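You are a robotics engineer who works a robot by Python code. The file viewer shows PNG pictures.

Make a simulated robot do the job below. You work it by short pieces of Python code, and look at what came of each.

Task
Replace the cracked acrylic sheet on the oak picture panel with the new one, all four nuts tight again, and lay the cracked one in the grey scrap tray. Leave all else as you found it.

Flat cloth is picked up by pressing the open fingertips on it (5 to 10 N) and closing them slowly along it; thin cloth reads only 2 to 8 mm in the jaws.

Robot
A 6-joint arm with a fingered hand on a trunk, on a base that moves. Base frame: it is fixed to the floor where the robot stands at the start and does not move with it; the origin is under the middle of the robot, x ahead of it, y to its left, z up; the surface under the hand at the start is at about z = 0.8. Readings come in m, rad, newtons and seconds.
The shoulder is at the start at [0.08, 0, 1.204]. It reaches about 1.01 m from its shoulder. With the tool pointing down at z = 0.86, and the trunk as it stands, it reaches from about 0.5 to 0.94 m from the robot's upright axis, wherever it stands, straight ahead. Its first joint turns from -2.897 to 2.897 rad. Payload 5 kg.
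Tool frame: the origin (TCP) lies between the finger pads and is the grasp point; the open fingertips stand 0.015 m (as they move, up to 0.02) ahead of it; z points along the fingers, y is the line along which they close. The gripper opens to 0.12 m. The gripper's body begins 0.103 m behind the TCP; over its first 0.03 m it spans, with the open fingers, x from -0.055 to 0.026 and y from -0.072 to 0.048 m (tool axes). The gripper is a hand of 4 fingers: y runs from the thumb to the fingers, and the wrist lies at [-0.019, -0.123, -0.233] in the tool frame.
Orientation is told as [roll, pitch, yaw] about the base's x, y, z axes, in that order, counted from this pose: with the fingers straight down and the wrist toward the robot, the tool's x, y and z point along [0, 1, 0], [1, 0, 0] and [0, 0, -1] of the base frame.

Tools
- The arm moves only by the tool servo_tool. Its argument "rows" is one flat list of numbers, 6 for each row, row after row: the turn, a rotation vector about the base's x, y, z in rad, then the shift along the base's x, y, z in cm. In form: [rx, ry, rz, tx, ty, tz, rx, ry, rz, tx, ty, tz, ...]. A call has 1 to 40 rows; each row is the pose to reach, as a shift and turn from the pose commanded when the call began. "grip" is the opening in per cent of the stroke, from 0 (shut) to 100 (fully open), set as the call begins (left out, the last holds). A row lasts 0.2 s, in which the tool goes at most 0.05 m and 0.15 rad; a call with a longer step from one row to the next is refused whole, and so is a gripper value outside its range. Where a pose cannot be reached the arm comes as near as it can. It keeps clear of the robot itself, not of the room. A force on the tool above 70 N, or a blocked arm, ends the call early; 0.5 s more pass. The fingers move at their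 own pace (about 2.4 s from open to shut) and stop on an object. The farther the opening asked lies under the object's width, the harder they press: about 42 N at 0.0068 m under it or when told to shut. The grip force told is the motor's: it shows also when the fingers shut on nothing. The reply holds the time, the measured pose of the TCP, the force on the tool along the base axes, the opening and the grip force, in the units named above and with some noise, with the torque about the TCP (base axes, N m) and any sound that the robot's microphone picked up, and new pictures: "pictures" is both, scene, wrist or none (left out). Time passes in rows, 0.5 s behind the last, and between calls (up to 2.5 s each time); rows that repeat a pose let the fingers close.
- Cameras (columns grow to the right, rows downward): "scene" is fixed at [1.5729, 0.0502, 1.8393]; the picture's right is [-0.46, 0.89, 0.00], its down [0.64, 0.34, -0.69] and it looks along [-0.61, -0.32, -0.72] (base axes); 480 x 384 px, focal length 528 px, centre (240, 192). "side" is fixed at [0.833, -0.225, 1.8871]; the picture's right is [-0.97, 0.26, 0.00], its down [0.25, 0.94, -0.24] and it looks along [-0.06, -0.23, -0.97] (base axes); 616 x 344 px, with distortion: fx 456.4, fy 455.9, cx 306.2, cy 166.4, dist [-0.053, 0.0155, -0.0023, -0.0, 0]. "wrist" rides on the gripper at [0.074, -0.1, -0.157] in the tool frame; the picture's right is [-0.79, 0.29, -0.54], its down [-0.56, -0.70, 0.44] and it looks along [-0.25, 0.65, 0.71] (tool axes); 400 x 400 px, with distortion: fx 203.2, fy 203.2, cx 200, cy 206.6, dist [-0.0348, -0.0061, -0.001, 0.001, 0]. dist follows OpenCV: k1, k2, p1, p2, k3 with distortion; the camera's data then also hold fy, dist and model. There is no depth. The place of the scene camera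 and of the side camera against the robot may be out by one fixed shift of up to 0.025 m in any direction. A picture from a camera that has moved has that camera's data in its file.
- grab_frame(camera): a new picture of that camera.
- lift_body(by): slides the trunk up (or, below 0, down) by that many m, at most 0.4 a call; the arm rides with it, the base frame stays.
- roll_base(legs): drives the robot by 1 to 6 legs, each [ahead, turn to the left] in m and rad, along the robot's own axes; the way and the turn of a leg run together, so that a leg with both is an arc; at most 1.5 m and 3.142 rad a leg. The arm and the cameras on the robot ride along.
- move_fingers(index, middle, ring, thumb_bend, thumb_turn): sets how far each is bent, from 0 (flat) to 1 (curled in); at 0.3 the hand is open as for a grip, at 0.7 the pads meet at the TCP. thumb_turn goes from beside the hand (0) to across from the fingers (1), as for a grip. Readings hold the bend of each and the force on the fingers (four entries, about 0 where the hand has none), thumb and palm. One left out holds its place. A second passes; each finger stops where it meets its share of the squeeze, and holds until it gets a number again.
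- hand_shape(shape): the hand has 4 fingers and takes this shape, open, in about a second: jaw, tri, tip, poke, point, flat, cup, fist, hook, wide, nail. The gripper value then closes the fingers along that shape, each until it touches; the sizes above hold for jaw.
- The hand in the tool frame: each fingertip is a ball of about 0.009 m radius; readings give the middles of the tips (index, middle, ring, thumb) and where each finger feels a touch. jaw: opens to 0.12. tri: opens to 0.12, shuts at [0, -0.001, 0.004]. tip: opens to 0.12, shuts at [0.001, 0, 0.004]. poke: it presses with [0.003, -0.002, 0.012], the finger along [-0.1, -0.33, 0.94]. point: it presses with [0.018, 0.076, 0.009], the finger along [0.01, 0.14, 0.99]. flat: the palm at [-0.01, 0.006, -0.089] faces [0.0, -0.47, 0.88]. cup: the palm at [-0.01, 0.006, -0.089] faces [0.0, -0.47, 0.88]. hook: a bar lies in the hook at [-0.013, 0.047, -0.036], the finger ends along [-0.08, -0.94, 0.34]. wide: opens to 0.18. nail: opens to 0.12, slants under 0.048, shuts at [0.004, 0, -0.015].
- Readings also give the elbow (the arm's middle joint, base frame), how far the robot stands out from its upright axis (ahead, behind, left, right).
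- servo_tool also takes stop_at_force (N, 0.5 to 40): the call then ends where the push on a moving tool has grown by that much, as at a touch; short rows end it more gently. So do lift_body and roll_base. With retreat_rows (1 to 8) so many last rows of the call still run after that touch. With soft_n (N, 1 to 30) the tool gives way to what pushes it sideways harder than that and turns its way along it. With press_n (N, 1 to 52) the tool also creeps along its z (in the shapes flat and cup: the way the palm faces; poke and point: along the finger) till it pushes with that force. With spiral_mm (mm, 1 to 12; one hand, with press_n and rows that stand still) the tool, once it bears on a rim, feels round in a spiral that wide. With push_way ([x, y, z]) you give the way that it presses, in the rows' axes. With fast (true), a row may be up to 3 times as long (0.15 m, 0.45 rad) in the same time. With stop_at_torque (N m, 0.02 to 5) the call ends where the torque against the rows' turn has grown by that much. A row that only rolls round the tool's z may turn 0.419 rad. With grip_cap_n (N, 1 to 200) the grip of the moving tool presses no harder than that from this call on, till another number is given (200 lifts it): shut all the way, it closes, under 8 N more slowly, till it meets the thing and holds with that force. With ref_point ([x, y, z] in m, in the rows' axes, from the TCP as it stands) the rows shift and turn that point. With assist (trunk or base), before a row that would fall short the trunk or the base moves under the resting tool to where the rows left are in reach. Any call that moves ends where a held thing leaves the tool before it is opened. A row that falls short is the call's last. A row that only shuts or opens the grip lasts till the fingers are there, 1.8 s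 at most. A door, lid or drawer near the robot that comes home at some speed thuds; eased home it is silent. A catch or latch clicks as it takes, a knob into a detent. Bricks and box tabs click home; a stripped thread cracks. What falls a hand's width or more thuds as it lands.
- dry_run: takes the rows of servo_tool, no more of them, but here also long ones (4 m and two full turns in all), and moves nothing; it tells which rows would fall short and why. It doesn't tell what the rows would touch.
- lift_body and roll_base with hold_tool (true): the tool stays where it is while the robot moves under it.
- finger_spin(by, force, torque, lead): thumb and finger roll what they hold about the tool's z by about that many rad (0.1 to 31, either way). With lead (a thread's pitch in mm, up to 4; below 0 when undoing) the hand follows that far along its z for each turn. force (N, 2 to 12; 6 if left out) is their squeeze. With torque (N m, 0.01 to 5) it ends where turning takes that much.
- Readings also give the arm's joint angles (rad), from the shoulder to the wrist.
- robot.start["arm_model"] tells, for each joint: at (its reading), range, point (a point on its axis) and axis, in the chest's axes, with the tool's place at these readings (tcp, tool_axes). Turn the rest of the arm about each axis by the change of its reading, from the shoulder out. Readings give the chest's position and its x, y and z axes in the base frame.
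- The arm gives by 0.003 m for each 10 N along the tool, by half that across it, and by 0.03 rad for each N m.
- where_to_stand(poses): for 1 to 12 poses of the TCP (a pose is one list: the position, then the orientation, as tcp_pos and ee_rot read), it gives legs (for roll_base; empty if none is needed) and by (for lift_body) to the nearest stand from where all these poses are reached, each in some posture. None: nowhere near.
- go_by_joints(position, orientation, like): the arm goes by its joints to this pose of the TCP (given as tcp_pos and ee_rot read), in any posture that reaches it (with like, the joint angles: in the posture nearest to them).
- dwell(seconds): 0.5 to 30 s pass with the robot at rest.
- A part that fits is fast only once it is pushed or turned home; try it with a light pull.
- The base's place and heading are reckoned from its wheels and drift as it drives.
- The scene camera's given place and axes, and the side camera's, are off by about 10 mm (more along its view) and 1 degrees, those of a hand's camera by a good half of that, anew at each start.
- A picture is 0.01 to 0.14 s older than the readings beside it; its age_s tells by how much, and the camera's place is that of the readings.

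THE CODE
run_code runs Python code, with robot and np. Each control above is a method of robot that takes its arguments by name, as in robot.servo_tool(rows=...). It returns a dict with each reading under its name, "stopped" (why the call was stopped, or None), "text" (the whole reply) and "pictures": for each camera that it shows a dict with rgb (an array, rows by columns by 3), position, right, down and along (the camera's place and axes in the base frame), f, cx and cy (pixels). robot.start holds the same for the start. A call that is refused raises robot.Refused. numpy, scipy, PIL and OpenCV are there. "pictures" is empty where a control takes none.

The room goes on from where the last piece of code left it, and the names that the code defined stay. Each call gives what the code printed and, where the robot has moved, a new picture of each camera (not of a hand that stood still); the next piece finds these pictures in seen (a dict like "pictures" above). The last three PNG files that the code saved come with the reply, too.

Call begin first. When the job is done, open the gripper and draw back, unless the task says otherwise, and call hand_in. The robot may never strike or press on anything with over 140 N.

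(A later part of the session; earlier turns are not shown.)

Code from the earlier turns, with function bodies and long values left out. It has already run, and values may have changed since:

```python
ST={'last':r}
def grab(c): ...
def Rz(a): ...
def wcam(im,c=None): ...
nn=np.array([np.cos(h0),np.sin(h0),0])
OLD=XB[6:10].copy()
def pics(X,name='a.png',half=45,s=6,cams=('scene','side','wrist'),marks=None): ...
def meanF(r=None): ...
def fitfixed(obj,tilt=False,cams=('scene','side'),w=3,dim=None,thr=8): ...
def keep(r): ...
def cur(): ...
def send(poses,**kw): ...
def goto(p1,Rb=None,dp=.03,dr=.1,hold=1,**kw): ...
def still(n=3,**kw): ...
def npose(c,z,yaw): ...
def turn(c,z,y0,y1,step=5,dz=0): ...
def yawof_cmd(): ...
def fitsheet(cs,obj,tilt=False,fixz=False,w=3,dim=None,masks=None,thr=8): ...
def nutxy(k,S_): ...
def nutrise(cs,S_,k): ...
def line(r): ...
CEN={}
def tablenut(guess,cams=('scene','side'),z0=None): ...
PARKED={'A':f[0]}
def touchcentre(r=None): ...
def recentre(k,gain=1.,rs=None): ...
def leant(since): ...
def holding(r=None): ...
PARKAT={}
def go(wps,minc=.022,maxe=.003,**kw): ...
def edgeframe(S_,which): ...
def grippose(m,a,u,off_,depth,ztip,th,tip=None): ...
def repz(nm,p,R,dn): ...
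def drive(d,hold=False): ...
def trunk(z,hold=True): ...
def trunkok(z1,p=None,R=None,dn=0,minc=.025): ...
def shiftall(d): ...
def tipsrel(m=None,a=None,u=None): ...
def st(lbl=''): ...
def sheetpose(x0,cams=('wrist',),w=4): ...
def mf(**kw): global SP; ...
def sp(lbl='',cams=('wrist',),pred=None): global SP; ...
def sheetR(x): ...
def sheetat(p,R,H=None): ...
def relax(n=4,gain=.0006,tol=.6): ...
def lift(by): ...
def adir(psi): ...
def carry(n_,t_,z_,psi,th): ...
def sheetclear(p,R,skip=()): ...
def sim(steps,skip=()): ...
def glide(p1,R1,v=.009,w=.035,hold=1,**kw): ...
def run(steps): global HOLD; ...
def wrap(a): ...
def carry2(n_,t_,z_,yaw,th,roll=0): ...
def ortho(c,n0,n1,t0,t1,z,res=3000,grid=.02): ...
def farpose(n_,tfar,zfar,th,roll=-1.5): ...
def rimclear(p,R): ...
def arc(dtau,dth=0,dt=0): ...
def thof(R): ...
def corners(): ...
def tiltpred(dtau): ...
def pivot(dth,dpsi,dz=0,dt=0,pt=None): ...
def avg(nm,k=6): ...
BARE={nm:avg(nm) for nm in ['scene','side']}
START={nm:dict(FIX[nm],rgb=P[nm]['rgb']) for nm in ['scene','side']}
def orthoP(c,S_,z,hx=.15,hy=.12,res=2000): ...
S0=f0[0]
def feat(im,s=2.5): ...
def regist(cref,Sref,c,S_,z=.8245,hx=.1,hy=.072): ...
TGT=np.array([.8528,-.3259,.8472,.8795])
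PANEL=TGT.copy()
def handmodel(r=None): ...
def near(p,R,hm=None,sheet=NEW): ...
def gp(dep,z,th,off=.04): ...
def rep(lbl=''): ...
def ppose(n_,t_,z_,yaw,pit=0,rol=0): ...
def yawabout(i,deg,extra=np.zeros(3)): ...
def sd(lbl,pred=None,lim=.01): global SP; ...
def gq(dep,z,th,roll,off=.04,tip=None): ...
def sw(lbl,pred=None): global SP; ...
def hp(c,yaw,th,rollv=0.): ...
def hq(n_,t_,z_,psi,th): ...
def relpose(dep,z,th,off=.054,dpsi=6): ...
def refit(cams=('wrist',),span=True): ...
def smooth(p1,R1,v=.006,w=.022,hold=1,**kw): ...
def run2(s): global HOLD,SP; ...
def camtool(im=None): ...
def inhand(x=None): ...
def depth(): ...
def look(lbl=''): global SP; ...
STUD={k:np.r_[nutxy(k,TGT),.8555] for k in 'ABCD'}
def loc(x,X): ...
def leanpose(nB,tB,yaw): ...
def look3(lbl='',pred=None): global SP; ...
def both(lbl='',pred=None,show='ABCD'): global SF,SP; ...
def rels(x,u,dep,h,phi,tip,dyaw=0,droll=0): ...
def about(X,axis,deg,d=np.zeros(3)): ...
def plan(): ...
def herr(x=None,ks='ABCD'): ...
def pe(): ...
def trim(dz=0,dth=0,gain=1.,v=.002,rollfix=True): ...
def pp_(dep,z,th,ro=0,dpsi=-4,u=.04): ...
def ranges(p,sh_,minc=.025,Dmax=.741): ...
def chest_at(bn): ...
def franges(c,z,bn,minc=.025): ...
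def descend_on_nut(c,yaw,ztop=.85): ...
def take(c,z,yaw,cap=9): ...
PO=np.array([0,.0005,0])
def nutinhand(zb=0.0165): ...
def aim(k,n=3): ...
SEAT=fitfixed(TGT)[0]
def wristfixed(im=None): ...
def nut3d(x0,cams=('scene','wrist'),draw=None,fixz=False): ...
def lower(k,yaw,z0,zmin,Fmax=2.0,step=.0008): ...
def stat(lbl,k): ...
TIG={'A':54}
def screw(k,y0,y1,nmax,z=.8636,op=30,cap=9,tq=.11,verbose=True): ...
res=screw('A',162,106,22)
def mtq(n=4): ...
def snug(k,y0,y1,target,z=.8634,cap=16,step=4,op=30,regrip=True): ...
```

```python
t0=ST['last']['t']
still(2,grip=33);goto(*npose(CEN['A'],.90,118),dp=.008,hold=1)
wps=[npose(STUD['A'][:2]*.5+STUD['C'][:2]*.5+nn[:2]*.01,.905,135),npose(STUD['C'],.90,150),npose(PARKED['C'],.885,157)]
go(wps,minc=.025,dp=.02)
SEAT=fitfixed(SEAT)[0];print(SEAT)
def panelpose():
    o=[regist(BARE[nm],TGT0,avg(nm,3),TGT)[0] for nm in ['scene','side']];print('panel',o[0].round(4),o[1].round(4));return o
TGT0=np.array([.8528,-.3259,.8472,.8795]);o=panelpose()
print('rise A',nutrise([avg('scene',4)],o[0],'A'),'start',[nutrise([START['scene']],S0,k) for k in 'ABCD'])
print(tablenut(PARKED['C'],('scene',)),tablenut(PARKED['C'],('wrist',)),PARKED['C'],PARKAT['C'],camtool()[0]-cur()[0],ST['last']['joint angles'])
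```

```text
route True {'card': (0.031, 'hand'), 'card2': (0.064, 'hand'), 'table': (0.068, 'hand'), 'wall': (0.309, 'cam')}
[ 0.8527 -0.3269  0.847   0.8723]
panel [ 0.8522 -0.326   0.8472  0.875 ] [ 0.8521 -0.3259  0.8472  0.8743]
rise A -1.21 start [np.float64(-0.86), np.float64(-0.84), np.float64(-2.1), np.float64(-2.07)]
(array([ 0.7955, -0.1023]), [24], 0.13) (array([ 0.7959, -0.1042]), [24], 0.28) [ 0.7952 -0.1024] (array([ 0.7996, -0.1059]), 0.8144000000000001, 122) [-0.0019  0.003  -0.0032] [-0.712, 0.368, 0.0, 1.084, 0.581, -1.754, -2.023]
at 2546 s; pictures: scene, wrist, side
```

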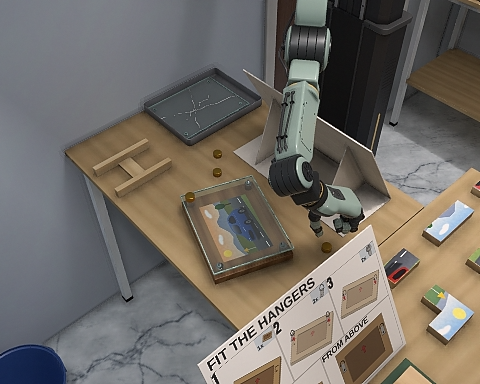

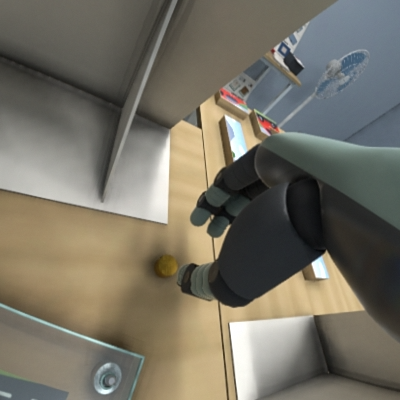

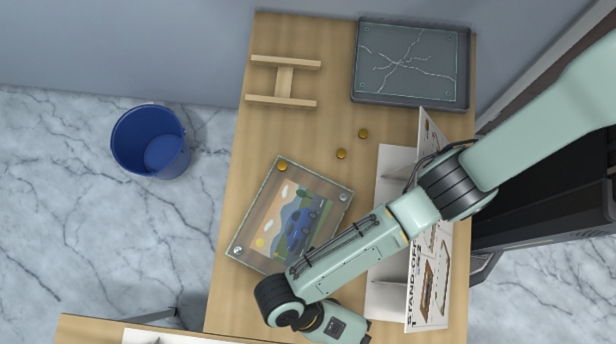

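```python
t0=ST['last']['t']
def setpanel(o):
    global STUD,PANEL
    TGT[:]=(o[0]+o[1])/2;PANEL=TGT.copy();OLD[:]=TGT;STUD={k:np.r_[nutxy(k,TGT),.8555] for k in 'ABCD'}
setpanel(o)
still(2,grip=36)
cC,zC=descend_on_nut([.7978,-.1066],157)
pics(np.r_[cC,.81],half=25,s=9)
```

```text
wrist nut (array([ 0.7956, -0.1033]), [23], 0.34) cam-cmd [-0.0025  0.0033 -0.0004]
0.8228 0.1 0.1 0.8203; 0.8216 -0.5 0.1 0.8188; 0.8204 0.1 0.0 0.8193; 0.8192 -0.8 0.1 0.818; 0.818 -0.1 0.1 0.8165; 0.8168 2.9 2.7 0.8154; 
2552.3 F [-0.9 -0.9  2.7] w 0.0429 gf 0.1 ff 0.0 2.7 [0.011, 0.031, 0.0054] [-0.0005, -0.0307, 0.0029] None [0.0045, -0.0353, 0.0152]
at 2552 s; pictures: scene, wrist, side, a.png
```

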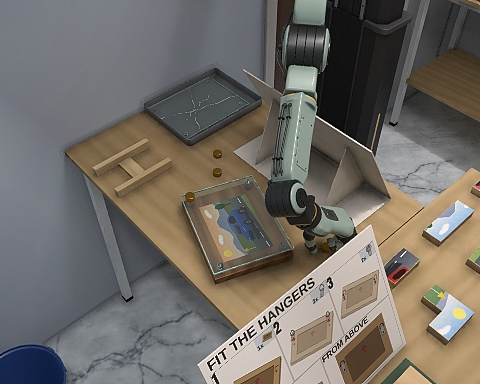

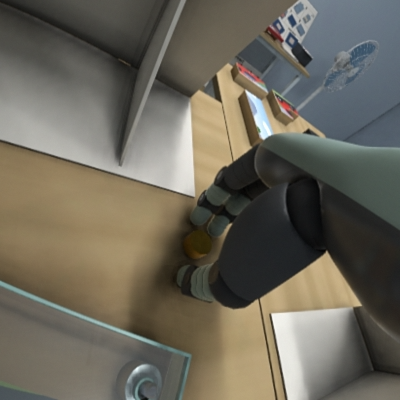

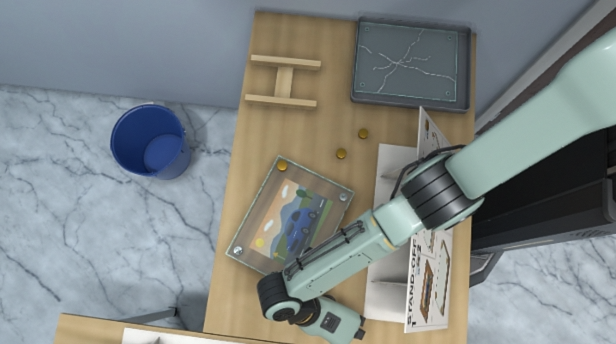

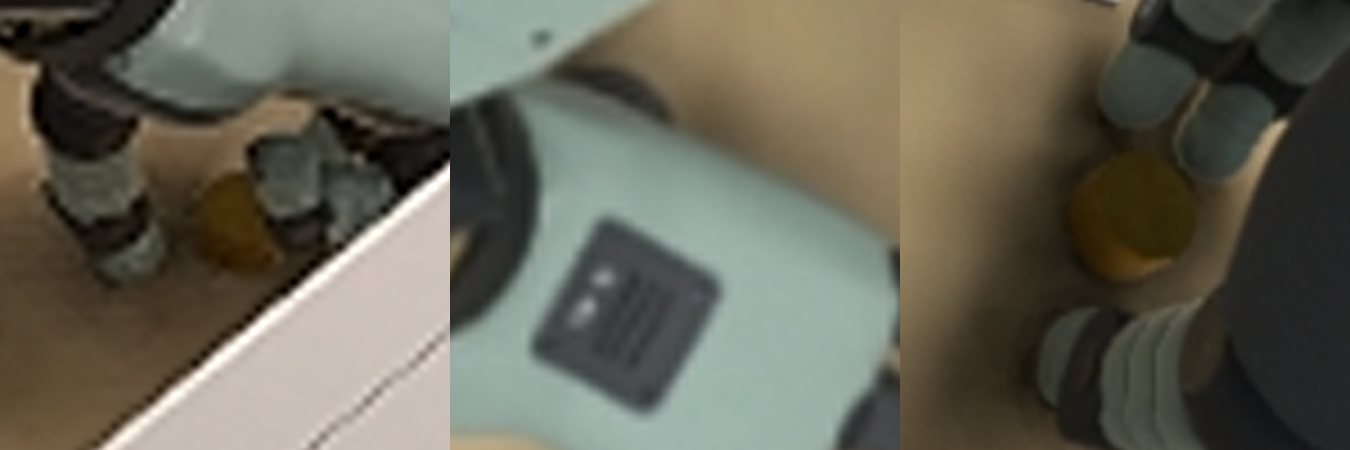

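```python
t0=ST['last']['t']
assert take(cC,.8186,157)
go([npose(cC,.885,157),npose(STUD['C'][:2]-[-.002,.003],.882,168)],minc=.025,dp=.012,dr=.08)
NO=np.array([-.0014,-.0016])
def wristfixed(im=None):
    im=im or grab('wrist');c=wcam(im);p,R=camtool(im);f=fitsheet([c],SEAT,w=5);Sw=f[0]
    if np.linalg.norm(Sw[:3]-SEAT[:3])>.009 or abs(Sw[3]-SEAT[3])>.03:
        f=fitsheet([c],SEAT,w=5,fixz=True);Sw=f[0]
        if np.linalg.norm(Sw[:3]-SEAT[:3])>.009 or abs(Sw[3]-SEAT[3])>.03: Sw=SEAT.copy();f=(Sw,'FAILED')
    Rm=Rz(SEAT[3]-Sw[3]);d=dict(c);d['position']=Rm@(c['position']-Sw[:3])+SEAT[:3]
    for k in ('right','down','along'): d[k]=Rm@c[k]
    return d,Rm@(p-Sw[:3])+SEAT[:3],Rm@R,f
def aim2(k,cams=('scene','wrist')):
    rs=[ST['last']]+[keep(robot.dwell(seconds=.5)) for i in range(2)];tc=np.mean([t for t in map(touchcentre,rs) if t is not None],0)
    d,pw,Rw,f=wristfixed();nut=pw+Rw@np.r_[tc+NO,.0165];n3=nut3d(nut,cams,draw=k)
    print('fit',f,'tc',(tc*1e3).round(1),'cam-cmd',((camtool()[0]-cur()[0])*1e3).round(1),'tilt',np.degrees(Rw[:2,2]).round(2),'\n  nut-stud by wrist+touch',((nut-STUD[k])*1e3).round(1),'by silhouettes',((n3[0]-STUD[k])*1e3).round(1),n3[1:])
    return nut-STUD[k],n3[0]-STUD[k]
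e1,e2=aim2('C')
```

```text
2555.4 F [-0.2 -0.3  0. ] w 0.016 gf 8.4 ff 3.9 8.2 [0.0108, 0.0156, 0.0048] [0.0006, -0.02, 0.0041] [0.0083, 0.0101, 0.005] [0.0017, -0.0129, 0.004]
centre [ 0.0012 -0.0002] True [[0.0083, 0.0101, 0.005], [-0.0079, 0.0083, 0.0059], None, [0.0017, -0.0129, 0.004]]
2557.3 F [ 0.1 -0.3 -0.7] w 0.0159 gf 9.3 ff 3.9 8.2 [0.0108, 0.0156, 0.0048] [0.0002, -0.0206, 0.0031] [0.0074, 0.0099, 0.0039] [0.0005, -0.0127, 0.0052]
centre [ 0.0001 -0.0001] True
route True {'card': (0.033, 'hand'), 'card2': (0.065, 'hand'), 'table': (0.047, 'hand'), 'wall': (0.345, 'upper')}
fit (array([ 0.8551, -0.3268,  0.847 ,  0.8772]), [47], 0.03) tc [-0.1  0.4] cam-cmd [-1.1  1.2 -2.6] tilt [-0.38 -0.07] 
  nut-stud by wrist+touch [ 1.3 -1.7  7.4] by silhouettes [ 1.6 -2.9  8.4] ([18, 16], 0.39)
at 2563 s; pictures: scene, wrist, side, a.png
```

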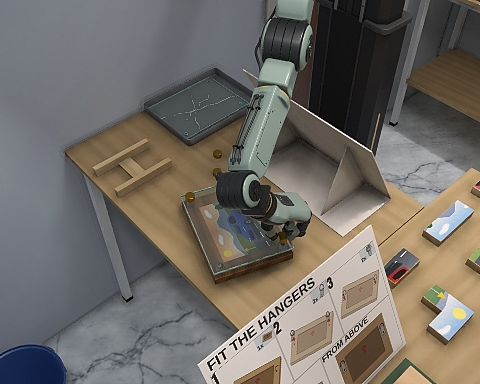

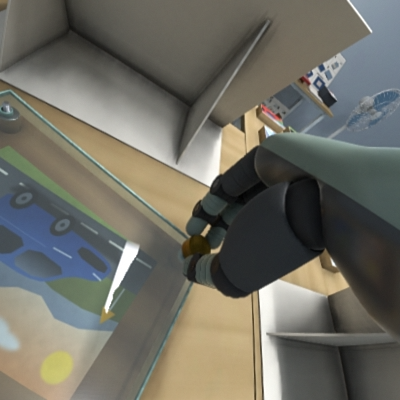

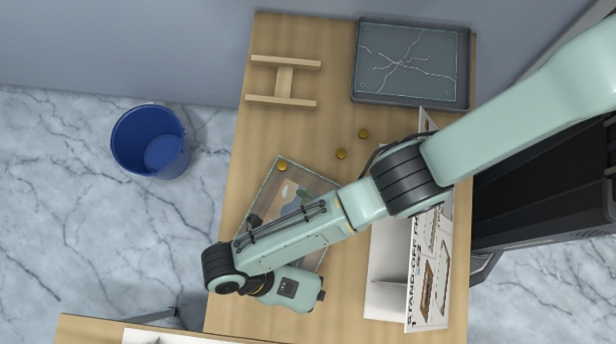

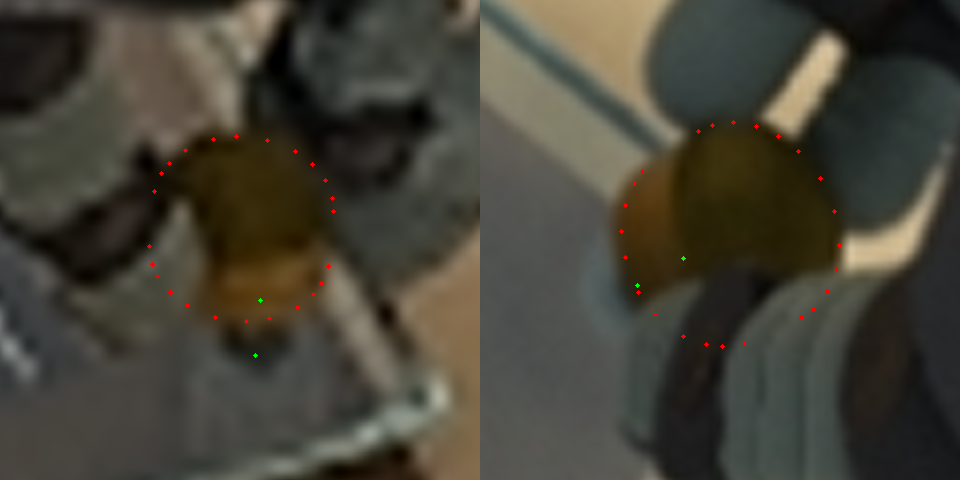

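```python
t0=ST['last']['t']
def lower2(k,yaw,corr,Fmax=2.0,step=.0009):
    p,R=camtool();CT=p[:2]+corr;CEN[k]=(cur()[0]+cur()[1]@PO)[:2]+corr;z=cur()[0][2]-max(0,p[2]-.8765)
    r=send([npose(CEN[k],z,yaw)]*4);F0=meanF().copy()
    for i in range(25):
        p=camtool()[0];e=CT-p[:2]
        if p[2]>.8705: CEN[k]=CEN[k]+.5*e
        else: F=(meanF()-F0)[:2];CEN[k]=CEN[k]+.0003*F*(np.linalg.norm(F)>1)
        if p[2]<.8632: break
        z-=step;r=send([npose(CEN[k],z,yaw)]*3);F=meanF()-F0;tc=touchcentre(r);p=camtool()[0]
        print('z %.4f cam %.4f'%(z,p[2]),'F',F.round(1),'err',((p[:2]-CT)*1e3).round(1),'ff',r['finger forces'][:2],r['finger forces'][4],'tc',None if tc is None else (tc*1e3).round(1),'tz',[t[2] for t in (r.get('touch') or []) if t])
        if F[2]>Fmax or np.linalg.norm(F[:2])>3 or not holding(r): break
    return z
zC2=lower2('C',168,-(e1[:2]+e2[:2])/2)
aim2('C')
```

```text
z 0.8782 cam 0.8763 F [ 0.   0.1 -0.3] err [0.5 0.8] ff [4.3, 4.7] 8.3 tc [0.1 0.5] tz [0.0052, 0.0052, 0.0038]
z 0.8773 cam 0.8756 F [ 0.1  0.  -0.1] err [-0.9 -0.4] ff [4.2, 4.7] 8.3 tc [0.  0.2] tz [0.005, 0.0053, 0.0041]
z 0.8764 cam 0.8751 F [ 0.4  0.  -0. ] err [-0.8 -0.3] ff [4.2, 4.7] 8.4 tc [-1.1 -0. ] tz [0.0049, 0.0048, 0.0042]
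z 0.8755 cam 0.8745 F [ 0.4 -0.1  0.2] err [-0.9  0.7] ff [4.2, 4.6] 8.4 tc [-0.6  0.1] tz [0.0048, 0.0049, 0.0038]
z 0.8746 cam 0.8744 F [0.1 0.3 0. ] err [-1.1  0.6] ff [4.8, 3.8] 8.2 tc [ 0.5 -0.7] tz [0.0046, 0.0053, 0.0045]
z 0.8737 cam 0.8734 F [ 0.1 -0.1 -0.2] err [1.4 1.3] ff [4.8, 5.6] 8.9 tc [ 1.2 -0.3] tz [0.0044, 0.0045, 0.0038]
z 0.8728 cam 0.8702 F [0.1 0.4 0.4] err [0.9 0.3] ff [4.8, 5.6] 8.8 tc [ 1.8 -0. ] tz [0.005, 0.0051, 0.0041]
z 0.8719 cam 0.8714 F [-0.4  0.2  1.9] err [-0.5  0.1] ff [5.0, 5.6] 9.0 tc [ 1.7 -0.6] tz [0.0045, 0.0053, 0.004]
z 0.8710 cam 0.8711 F [-0.2  0.4  3.2] err [-0.4 -0.3] ff [5.2, 6.2] 8.7 tc [ 0.5 -0.3] tz [0.0047, 0.0048, 0.004]
fit (array([ 0.8556, -0.3245,  0.847 ,  0.875 ]), [46], 0.03) tc [ 0.9 -0.5] cam-cmd [-0.   2.9  0.8] tilt [-0.5 -0. ] 
  nut-stud by wrist+touch [ 1.3 -3.  -0.2] by silhouettes [ 0.7 -2.8 -0.9] ([18, 15], 0.28)
at 2571 s; pictures: scene, wrist, side, a.png
```

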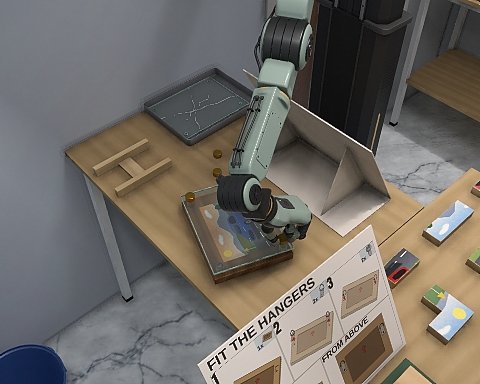

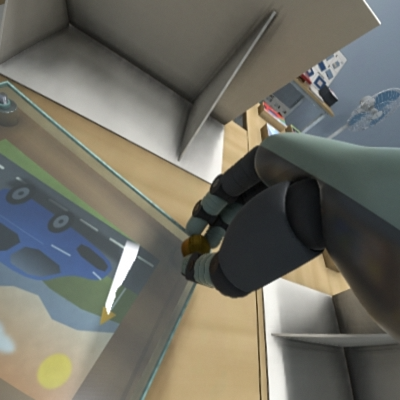

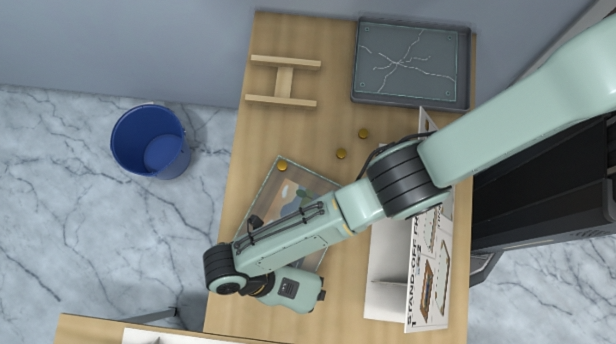

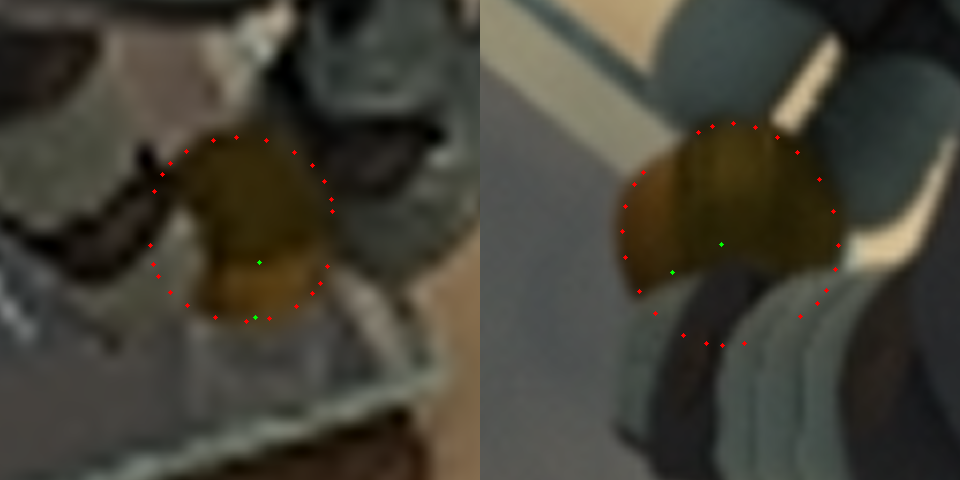

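```python
t0=ST['last']['t']
def verr(k,cams=('scene','wrist'),tc=np.zeros(2)):
    d,pw,Rw,f=wristfixed();nut=pw+Rw@np.r_[tc+NO,.0165];n3=nut3d(nut,cams)[0]
    e1,e2=nut-STUD[k],n3-STUD[k];ok=f[1]!='FAILED'
    return ((e1+e2)/2 if np.linalg.norm(e1-e2)<.003 else e1),e1,e2,ok
def centre(k,yaw,z,n=5,tol=.0008,cams=('scene','wrist')):
    r=send([npose(CEN[k],z,yaw)]*3)
    for i in range(n):
        tc=touchcentre();e,e1,e2,ok=verr(k,cams,.5*tc if tc is not None else np.zeros(2));print('centre',(e1*1e3).round(1),(e2*1e3).round(1),ok,meanF().round(1))
        if not ok or np.linalg.norm(e[:2])<tol: break
        CEN[k]=CEN[k]-.7*e[:2];send([npose(CEN[k],z,yaw)]*3)
    return e
def lower3(k,yaw,z,Fmax=2.0,step=.0009,cams=('scene','wrist')):
    F0=np.zeros(3);F0[2]=-.2
    for i in range(16):
        z-=step;r=send([npose(CEN[k],z,yaw)]*3);F=meanF()-F0;tc=touchcentre(r);e,e1,e2,ok=verr(k,cams,.5*tc if tc is not None else np.zeros(2))
        print('z %.4f'%z,'F',F.round(1),'err',(e1*1e3).round(1),(e2*1e3).round(1),ok,'ff',r['finger forces'][:2],r['finger forces'][4],'tc',None if tc is None else (tc*1e3).round(1),'tz',[t[2] for t in (r.get('touch') or []) if t])
        if F[2]>Fmax or np.linalg.norm(F[:2])>3 or not holding(r) or e1[2]<-.0085: break
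        if e1[2]>-.001 and ok and np.linalg.norm(e[:2])>.0008: CEN[k]=CEN[k]-.5*e[:2]
        elif np.linalg.norm(F[:2])>1: CEN[k]=CEN[k]+.0003*F[:2]
    return z,e1[2]
e=centre('C',168,.8752)
if np.linalg.norm(e[:2])<.0015: zC2,h=lower3('C',168,.8752)
```

```text
centre [ 0.3 -1.1  1. ] [-0.4 -1.9  1.3] True [ 0.2  0.4 -0.7]
centre [0.  0.2 0.6] [-0.3 -1.   1.5] True [-0.3  0.4 -0.5]
z 0.8743 F [ 0.2 -0.3 -0.2] err [ 0.3 -0.4  0.7] [-0.3 -0.7  0.3] True ff [4.4, 5.6] 9.0 tc [1.3 0.9] tz [0.0048, 0.0052, 0.0027]
z 0.8734 F [0.3 0.1 0. ] err [ 0.4  0.2 -1.1] [-0.1 -0.8 -0.6] True ff [4.3, 5.5] 9.0 tc [1.1 0.8] tz [0.0042, 0.0057, 0.0034]
z 0.8725 F [ 0.1 -0.1 -0.1] err [ 0.6  0.3 -1.1] [ 0.  -1.  -0.3] True ff [4.3, 5.6] 9.0 tc [0.6 0.4] tz [0.0051, 0.0048, 0.0031]
z 0.8716 F [-0.3 -0.3  2. ] err [ 0.8 -0.5 -0.7] [-0.3 -0.8 -1.1] True ff [4.6, 5.8] 9.2 tc [0.7 0.7] tz [0.0052, 0.005, 0.003]
z 0.8707 F [-0.1 -0.2  2.7] err [ 0.6 -0.5 -0.9] [-0.3 -1.1 -1.1] True ff [4.7, 5.6] 9.4 tc [0.8 0.7] tz [0.0046, 0.0052, 0.0046]
at 2576 s; pictures: scene, wrist, side
```

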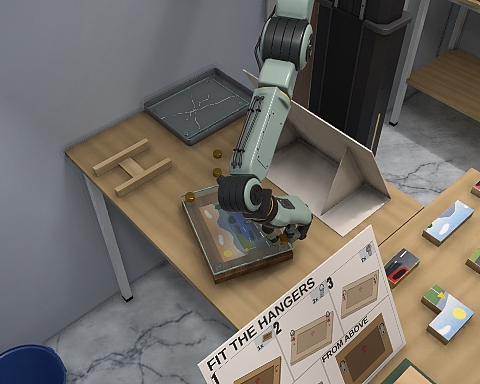

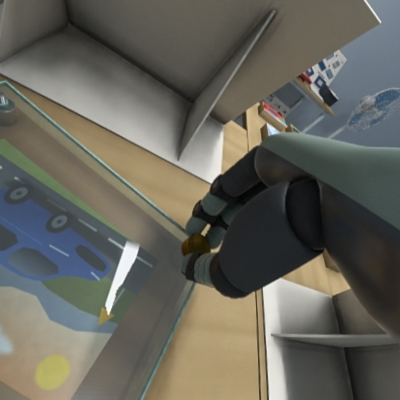

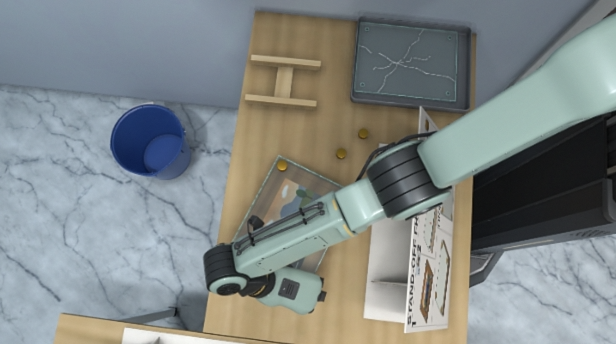

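```python
import inspect
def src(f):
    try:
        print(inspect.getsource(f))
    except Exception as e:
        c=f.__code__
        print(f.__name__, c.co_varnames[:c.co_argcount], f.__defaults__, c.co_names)
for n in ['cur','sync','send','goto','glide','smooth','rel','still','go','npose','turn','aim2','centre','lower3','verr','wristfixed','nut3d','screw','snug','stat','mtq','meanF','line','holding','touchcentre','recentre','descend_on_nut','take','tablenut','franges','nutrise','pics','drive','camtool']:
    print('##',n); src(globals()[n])
print(CEN, STUD, TIG)
```

```text
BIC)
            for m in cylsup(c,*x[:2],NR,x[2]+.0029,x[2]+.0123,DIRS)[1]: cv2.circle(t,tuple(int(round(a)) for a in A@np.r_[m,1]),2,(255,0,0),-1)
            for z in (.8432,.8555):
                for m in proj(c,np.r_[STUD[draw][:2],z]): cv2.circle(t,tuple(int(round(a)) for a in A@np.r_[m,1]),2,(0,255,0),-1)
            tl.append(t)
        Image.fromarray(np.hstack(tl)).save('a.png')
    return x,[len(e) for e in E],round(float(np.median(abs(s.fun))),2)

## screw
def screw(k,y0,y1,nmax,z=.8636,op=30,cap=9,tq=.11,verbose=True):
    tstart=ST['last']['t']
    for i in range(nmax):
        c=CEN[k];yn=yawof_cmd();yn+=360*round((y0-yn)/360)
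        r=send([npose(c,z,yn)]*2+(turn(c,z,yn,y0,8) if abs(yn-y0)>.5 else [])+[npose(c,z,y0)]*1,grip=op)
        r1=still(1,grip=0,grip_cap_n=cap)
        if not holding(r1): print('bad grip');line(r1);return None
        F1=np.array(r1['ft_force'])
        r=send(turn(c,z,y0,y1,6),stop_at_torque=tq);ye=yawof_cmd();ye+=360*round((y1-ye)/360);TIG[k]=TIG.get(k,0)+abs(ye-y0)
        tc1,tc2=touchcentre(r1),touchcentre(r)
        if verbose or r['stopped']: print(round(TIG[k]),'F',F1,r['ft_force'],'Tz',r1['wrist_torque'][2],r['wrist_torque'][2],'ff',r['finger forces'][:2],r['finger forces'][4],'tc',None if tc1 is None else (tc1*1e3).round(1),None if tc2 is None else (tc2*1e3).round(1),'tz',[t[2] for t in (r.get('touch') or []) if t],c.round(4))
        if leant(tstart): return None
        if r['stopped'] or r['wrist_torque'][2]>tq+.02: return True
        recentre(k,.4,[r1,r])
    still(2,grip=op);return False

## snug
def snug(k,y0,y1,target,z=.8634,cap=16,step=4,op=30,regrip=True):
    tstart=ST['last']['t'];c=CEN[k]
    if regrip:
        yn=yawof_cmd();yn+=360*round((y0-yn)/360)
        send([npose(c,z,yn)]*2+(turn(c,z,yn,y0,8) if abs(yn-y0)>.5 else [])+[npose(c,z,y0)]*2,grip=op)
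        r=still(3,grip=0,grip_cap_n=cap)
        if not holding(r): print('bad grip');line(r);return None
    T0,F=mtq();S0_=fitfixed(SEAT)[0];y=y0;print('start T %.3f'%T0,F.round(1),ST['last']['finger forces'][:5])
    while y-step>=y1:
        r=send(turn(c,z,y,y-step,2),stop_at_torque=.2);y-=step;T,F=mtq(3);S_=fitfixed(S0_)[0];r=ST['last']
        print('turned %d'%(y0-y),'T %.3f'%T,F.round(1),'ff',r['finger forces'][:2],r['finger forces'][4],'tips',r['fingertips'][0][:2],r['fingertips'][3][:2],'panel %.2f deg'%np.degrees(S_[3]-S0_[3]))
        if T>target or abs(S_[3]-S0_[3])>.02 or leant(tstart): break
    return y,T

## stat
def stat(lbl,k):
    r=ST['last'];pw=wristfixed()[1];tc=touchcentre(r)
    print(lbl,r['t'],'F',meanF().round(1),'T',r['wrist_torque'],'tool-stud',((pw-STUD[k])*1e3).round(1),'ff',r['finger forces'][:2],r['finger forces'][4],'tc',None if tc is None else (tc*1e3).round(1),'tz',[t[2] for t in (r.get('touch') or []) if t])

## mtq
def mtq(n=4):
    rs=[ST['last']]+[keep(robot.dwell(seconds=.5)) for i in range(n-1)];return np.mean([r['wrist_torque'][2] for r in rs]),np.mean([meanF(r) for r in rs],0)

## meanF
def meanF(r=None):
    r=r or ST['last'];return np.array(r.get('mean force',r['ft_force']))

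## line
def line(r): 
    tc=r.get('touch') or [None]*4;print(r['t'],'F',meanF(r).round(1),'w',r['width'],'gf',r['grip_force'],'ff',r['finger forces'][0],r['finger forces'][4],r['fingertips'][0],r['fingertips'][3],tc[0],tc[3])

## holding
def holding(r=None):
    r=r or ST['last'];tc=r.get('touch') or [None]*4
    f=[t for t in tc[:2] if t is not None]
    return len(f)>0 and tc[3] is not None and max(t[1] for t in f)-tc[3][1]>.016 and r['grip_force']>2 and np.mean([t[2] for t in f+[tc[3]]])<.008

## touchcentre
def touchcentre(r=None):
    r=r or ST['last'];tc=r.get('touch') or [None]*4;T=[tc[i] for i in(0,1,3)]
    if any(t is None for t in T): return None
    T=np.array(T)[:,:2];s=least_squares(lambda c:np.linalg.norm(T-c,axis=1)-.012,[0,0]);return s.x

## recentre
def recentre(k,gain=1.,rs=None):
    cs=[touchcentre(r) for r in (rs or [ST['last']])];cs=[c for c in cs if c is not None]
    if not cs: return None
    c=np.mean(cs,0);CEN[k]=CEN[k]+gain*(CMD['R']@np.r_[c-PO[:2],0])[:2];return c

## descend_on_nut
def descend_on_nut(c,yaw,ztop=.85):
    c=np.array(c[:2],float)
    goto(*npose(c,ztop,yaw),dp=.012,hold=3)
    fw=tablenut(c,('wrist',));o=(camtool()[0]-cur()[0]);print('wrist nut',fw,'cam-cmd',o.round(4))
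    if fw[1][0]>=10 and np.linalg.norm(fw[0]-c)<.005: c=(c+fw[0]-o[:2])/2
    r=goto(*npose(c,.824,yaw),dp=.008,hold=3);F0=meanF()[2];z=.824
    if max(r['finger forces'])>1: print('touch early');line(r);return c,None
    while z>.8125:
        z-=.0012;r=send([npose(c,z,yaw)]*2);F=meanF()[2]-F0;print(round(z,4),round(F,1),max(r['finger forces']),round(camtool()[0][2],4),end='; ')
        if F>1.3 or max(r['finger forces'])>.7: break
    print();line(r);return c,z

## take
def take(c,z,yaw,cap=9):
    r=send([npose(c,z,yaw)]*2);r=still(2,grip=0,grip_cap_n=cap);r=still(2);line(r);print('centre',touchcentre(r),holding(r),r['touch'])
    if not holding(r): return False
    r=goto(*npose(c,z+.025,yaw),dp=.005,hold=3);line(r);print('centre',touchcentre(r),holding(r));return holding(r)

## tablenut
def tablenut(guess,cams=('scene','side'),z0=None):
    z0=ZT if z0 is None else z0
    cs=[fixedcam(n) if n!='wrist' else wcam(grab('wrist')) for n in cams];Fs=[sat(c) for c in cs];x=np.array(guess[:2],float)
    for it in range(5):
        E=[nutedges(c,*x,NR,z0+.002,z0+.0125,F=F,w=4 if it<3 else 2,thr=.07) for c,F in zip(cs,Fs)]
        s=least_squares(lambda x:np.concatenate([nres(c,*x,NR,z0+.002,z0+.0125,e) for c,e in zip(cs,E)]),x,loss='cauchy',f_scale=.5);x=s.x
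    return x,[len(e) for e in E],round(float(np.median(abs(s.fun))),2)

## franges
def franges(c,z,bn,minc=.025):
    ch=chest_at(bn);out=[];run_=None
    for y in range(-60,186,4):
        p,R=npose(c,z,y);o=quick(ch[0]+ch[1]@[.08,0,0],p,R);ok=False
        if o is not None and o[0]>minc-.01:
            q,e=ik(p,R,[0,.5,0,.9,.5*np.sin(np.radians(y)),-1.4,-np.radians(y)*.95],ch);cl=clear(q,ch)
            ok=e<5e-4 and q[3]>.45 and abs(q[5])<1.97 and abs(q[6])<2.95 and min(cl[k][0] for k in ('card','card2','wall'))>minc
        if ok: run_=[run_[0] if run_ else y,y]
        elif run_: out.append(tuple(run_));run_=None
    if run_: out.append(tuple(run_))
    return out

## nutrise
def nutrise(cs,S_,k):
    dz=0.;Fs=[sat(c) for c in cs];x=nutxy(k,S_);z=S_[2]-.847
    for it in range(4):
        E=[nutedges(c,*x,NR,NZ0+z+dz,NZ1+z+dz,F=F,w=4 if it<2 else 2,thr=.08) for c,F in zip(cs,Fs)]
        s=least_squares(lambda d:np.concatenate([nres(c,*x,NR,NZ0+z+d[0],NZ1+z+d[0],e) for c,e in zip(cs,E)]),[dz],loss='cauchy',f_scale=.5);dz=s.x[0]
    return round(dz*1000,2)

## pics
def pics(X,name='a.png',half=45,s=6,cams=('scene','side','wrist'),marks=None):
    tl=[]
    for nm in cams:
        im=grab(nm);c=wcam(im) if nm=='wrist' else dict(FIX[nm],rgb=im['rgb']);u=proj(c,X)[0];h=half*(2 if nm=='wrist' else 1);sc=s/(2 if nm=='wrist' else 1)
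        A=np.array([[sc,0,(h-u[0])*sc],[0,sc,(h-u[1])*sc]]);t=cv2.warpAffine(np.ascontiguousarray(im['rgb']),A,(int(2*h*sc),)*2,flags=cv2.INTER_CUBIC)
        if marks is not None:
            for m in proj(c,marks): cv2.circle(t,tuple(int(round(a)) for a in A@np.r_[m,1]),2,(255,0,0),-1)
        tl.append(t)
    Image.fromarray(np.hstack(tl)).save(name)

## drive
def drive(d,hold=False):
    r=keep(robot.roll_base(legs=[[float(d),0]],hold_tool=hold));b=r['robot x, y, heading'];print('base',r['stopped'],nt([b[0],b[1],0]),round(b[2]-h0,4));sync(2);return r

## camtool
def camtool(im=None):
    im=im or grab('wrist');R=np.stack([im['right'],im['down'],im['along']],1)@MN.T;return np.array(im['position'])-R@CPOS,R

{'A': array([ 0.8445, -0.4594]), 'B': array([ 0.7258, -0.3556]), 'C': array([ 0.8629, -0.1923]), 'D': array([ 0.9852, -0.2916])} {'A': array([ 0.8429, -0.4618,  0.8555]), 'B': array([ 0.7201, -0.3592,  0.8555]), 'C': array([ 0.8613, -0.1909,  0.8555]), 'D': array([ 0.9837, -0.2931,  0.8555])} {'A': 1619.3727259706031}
at 2576 s; pictures: none, as the robot has not moved
```

```python
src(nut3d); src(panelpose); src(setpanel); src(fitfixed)
pics(STUD['C'],'a.png',half=30,s=8)
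```

```text
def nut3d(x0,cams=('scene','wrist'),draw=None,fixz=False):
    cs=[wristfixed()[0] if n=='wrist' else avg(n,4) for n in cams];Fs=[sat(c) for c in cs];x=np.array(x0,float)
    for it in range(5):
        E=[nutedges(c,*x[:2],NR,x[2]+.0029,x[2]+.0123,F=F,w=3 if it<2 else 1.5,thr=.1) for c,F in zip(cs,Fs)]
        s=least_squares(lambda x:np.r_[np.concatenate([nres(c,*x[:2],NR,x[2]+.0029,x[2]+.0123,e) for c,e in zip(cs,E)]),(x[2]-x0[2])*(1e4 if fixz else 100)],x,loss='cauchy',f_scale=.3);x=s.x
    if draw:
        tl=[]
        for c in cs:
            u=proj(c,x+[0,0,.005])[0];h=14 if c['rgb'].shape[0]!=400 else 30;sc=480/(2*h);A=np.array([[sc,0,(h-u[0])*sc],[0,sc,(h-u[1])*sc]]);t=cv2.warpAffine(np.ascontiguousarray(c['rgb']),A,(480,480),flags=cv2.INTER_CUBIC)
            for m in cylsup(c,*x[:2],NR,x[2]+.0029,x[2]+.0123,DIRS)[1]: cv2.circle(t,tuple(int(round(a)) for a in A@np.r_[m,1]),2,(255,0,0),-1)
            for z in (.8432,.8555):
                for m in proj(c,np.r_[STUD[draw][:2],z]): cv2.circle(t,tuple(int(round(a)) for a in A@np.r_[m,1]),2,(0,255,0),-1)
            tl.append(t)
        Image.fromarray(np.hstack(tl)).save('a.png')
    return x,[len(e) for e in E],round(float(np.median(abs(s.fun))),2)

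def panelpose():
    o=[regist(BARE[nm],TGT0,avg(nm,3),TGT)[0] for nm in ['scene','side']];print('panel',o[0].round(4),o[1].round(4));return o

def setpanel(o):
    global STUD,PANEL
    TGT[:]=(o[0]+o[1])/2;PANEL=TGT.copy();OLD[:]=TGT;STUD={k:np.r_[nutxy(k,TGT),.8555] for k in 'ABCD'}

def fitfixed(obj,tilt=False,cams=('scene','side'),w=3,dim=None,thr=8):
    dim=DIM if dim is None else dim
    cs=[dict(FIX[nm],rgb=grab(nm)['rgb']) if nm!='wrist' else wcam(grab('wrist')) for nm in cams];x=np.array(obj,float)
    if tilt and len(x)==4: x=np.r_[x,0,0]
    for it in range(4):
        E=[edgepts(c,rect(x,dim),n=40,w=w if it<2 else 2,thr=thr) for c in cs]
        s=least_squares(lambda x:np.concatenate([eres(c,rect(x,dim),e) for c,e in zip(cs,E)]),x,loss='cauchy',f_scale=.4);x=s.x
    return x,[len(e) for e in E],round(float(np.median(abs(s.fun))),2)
at 2576 s; pictures: a.png
```

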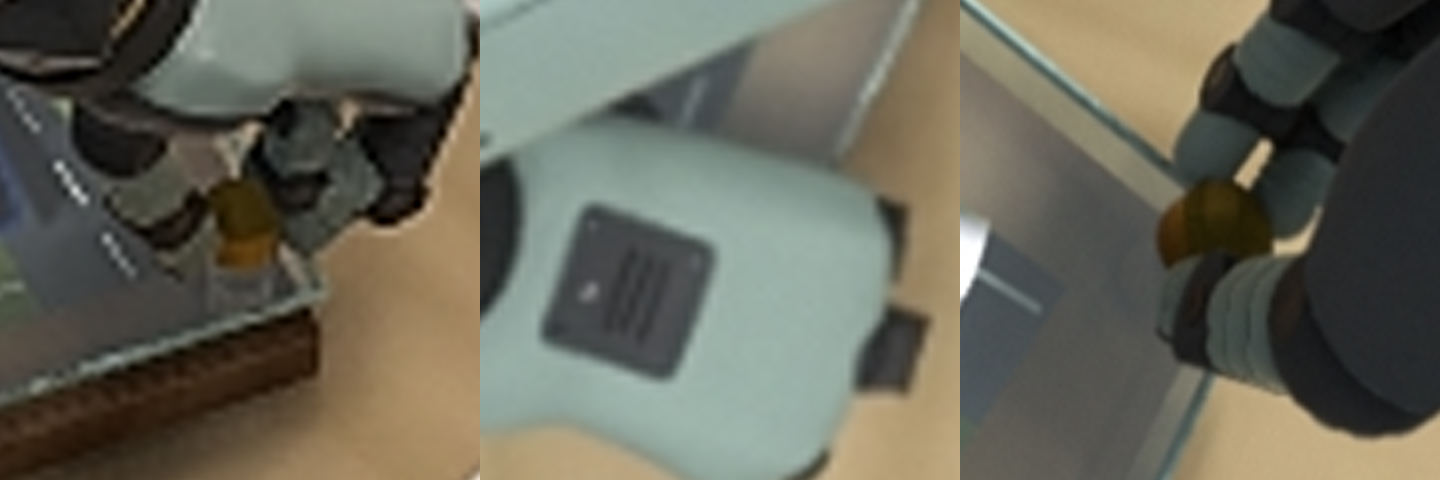

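```python
def probe(k,c,yaw,zup=.8740,zlow=.8650,Fmax=2.2,step=.001,vis=True):
    p,R=cur();c0=(p+R@PO)[:2]
    send([npose(c0,zup,yaw)]*2+[npose(c,zup,yaw)]*3)
    z=zup;out=[]
    while z>zlow:
        z-=step;r=send([npose(c,z,yaw)]*3);F=meanF();out.append('%.4f:%.1f'%(z,F[2]))
        if F[2]>Fmax or np.linalg.norm(F[:2])>3 or not holding(r): break
    tc=touchcentre(r);s=''
    if vis:
        e,e1,e2,ok=verr(k,('scene','wrist'),.5*tc if tc is not None else np.zeros(2));s='err %s %s %s'%((e1*1e3).round(1),(e2*1e3).round(1),ok)
    print(c.round(4),' '.join(out),'F',F.round(1),'tcp',r['tcp_pos'],s,'tc',None if tc is None else (tc*1e3).round(1),'tz',[t[2] for t in (r.get('touch') or []) if t])
    return z,F
C0=CEN['C'].copy()
z,F=probe('C',C0+[0,.0015],168)
```

```text
[ 0.8629 -0.1908] 0.8730:-0.8 0.8720:-1.0 0.8710:-0.9 0.8700:-0.4 0.8690:-0.5 0.8680:-0.7 0.8670:1.6 0.8660:3.1 F [-0.6 -0.6  3.1] tcp [0.864, -0.1877, 0.8661] err [ 1.4  2.2 -6.4] [ 0.8  0.6 -4.8] True tc [ 1.  -0.1] tz [0.0046, 0.0043, 0.0033]
at 2583 s; pictures: scene, wrist, side
```

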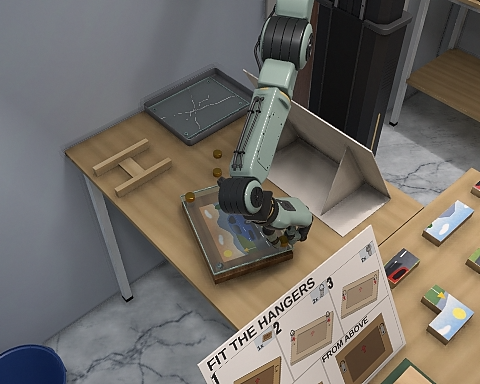

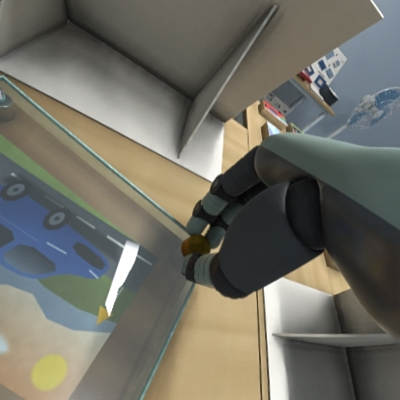

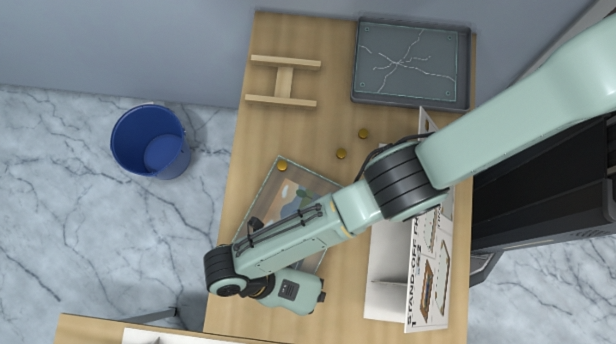

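```python
CEN['C']=C0+[0,.0015]
z=.8660
r=send(turn(CEN['C'],z,168,130,4),stop_at_torque=.2);line(r);print(r['wrist_torque'],yawof_cmd())
r=send([npose(CEN['C'],z,130)]*3);stat('after stroke','C')
for dz in (.001,.002,.003,.004):
    r=send([npose(CEN['C'],z+dz,130)]*3);print(dz,meanF().round(1),r['tcp_pos'],[t[2] for t in r['touch'] if t])
    if meanF()[2]<-3.5: break
r=send([npose(CEN['C'],z,130)]*3);stat('back','C')
pics(STUD['C'],'a.png',half=30,s=8)
```

```text
2585.2 F [0.5 1.  2.3] w 0.0167 gf 9.0 ff 5.3 8.8 [0.0106, 0.0146, 0.0049] [-0.0006, -0.0203, 0.0034] [0.0076, 0.0097, 0.0036] [-0.0011, -0.0131, 0.003]
[0.03, -0.01, -0.01] 129.76108070991813
after stroke 2585.8 F [1.8 4.2 1.1] T [0.07, 0.0, 0.02] tool-stud [-0.7 -1.  13.2] ff [5.6, 6.3] 7.2 tc [-0.8  1.2] tz [0.005, 0.0047, 0.0031]
0.001 [ 1.8  4.3 -0.8] [0.862, -0.1884, 0.8664] [0.0053, 0.0052, 0.0029]
0.002 [ 2.   3.4 -2.7] [0.8622, -0.1896, 0.8663] [0.0047, 0.0049, 0.0038]
0.003 [ 2.4  3.7 -3.6] [0.8622, -0.1897, 0.8664] [0.0051, 0.0046, 0.0032]
back 2588.9 F [1.9 3.6 0.1] T [0.03, 0.03, 0.01] tool-stud [-0.1  1.3 10.8] ff [5.3, 6.5] 7.6 tc [-0.4  0.9] tz [0.0048, 0.0054, 0.0032]
at 2589 s; pictures: scene, wrist, side, a.png
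```

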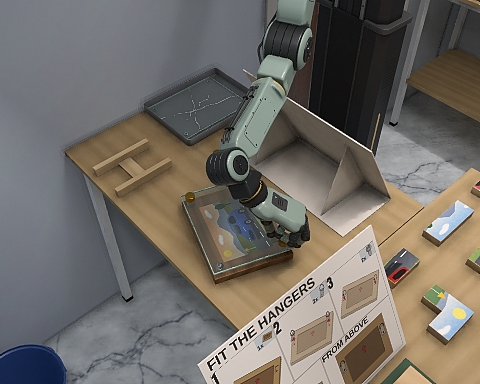

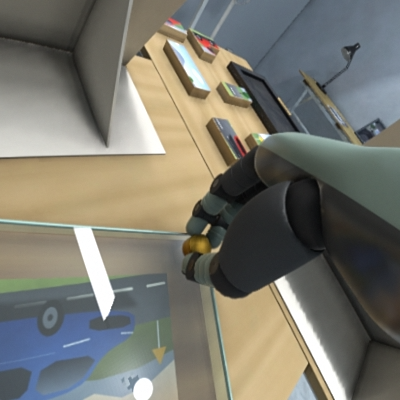

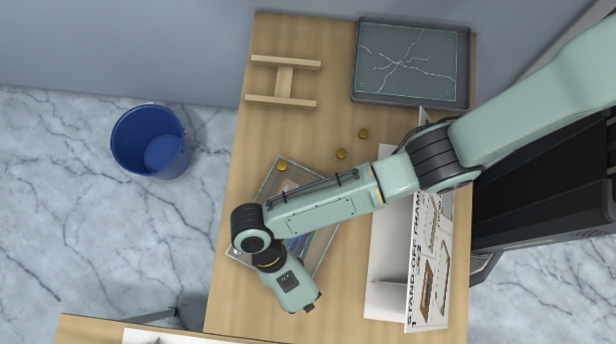

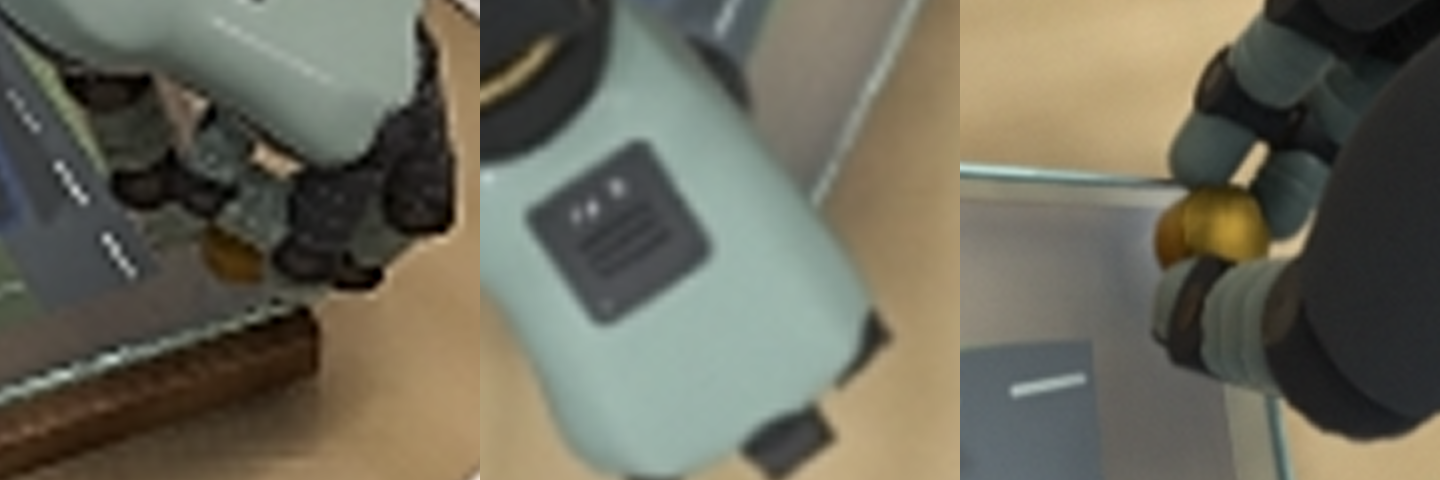

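```python
TIG['C']=38
CEN['C']=CEN['C']+[.0003,.0006]
r=send([npose(CEN['C'],.8660,130)]*3);line(r)
o=screw('C',172,130,5,z=.8652)
print(o,TIG)
```

```text
2589.6 F [0.2 2.5 0.5] w 0.0168 gf 9.0 ff 5.9 7.9 [0.0114, 0.0161, 0.0055] [0.0, -0.019, 0.003] [0.0087, 0.0095, 0.0056] [-0.0002, -0.012, 0.0041]
80 F [-0.4 -1.1  0.8] [-1.6, 0.8, -0.6] Tz -0.01 -0.01 ff [4.5, 4.4] 6.4 tc [-2.6  0.1] [-1.9  1.8] tz [0.0059, 0.0049, 0.0027] [ 0.8632 -0.1902]
122 F [-0.9  1.3  0.1] [-0.4, -1.7, -0.5] Tz 0.01 0.01 ff [3.1, 2.9] 5.4 tc [1.5 2.3] [1.4 2.3] tz [0.0052, 0.0046, 0.0037] [ 0.864  -0.1897]
164 F [0.8 0.2 0.6] [-1.0, -0.5, -0.5] Tz -0.02 0.01 ff [3.7, 3.1] 5.3 tc [0.6 1.7] [0.2 0.8] tz [0.0047, 0.0043, 0.0031] [ 0.8632 -0.1892]
206 F [ 0.3 -0.2 -0.3] [-0.2, 0.1, 0.3] Tz -0.05 0.04 ff [4.7, 5.2] 8.6 tc [-0.9  0.5] [-1.   0.1] tz [0.0054, 0.0055, 0.0029] [ 0.8629 -0.189 ]
248 F [-2.6  1.1  0.4] [-3.5, 0.1, 0.6] Tz -0.03 0.02 ff [6.7, 3.4] 6.2 tc [-0.4  2.4] [0.2 2.7] tz [0.0061, 0.0057, 0.0036] [ 0.8633 -0.1889]
False {'A': 1619.3727259706031, 'C': 248.22056819868698}
at 2620 s; pictures: scene, wrist, side
```

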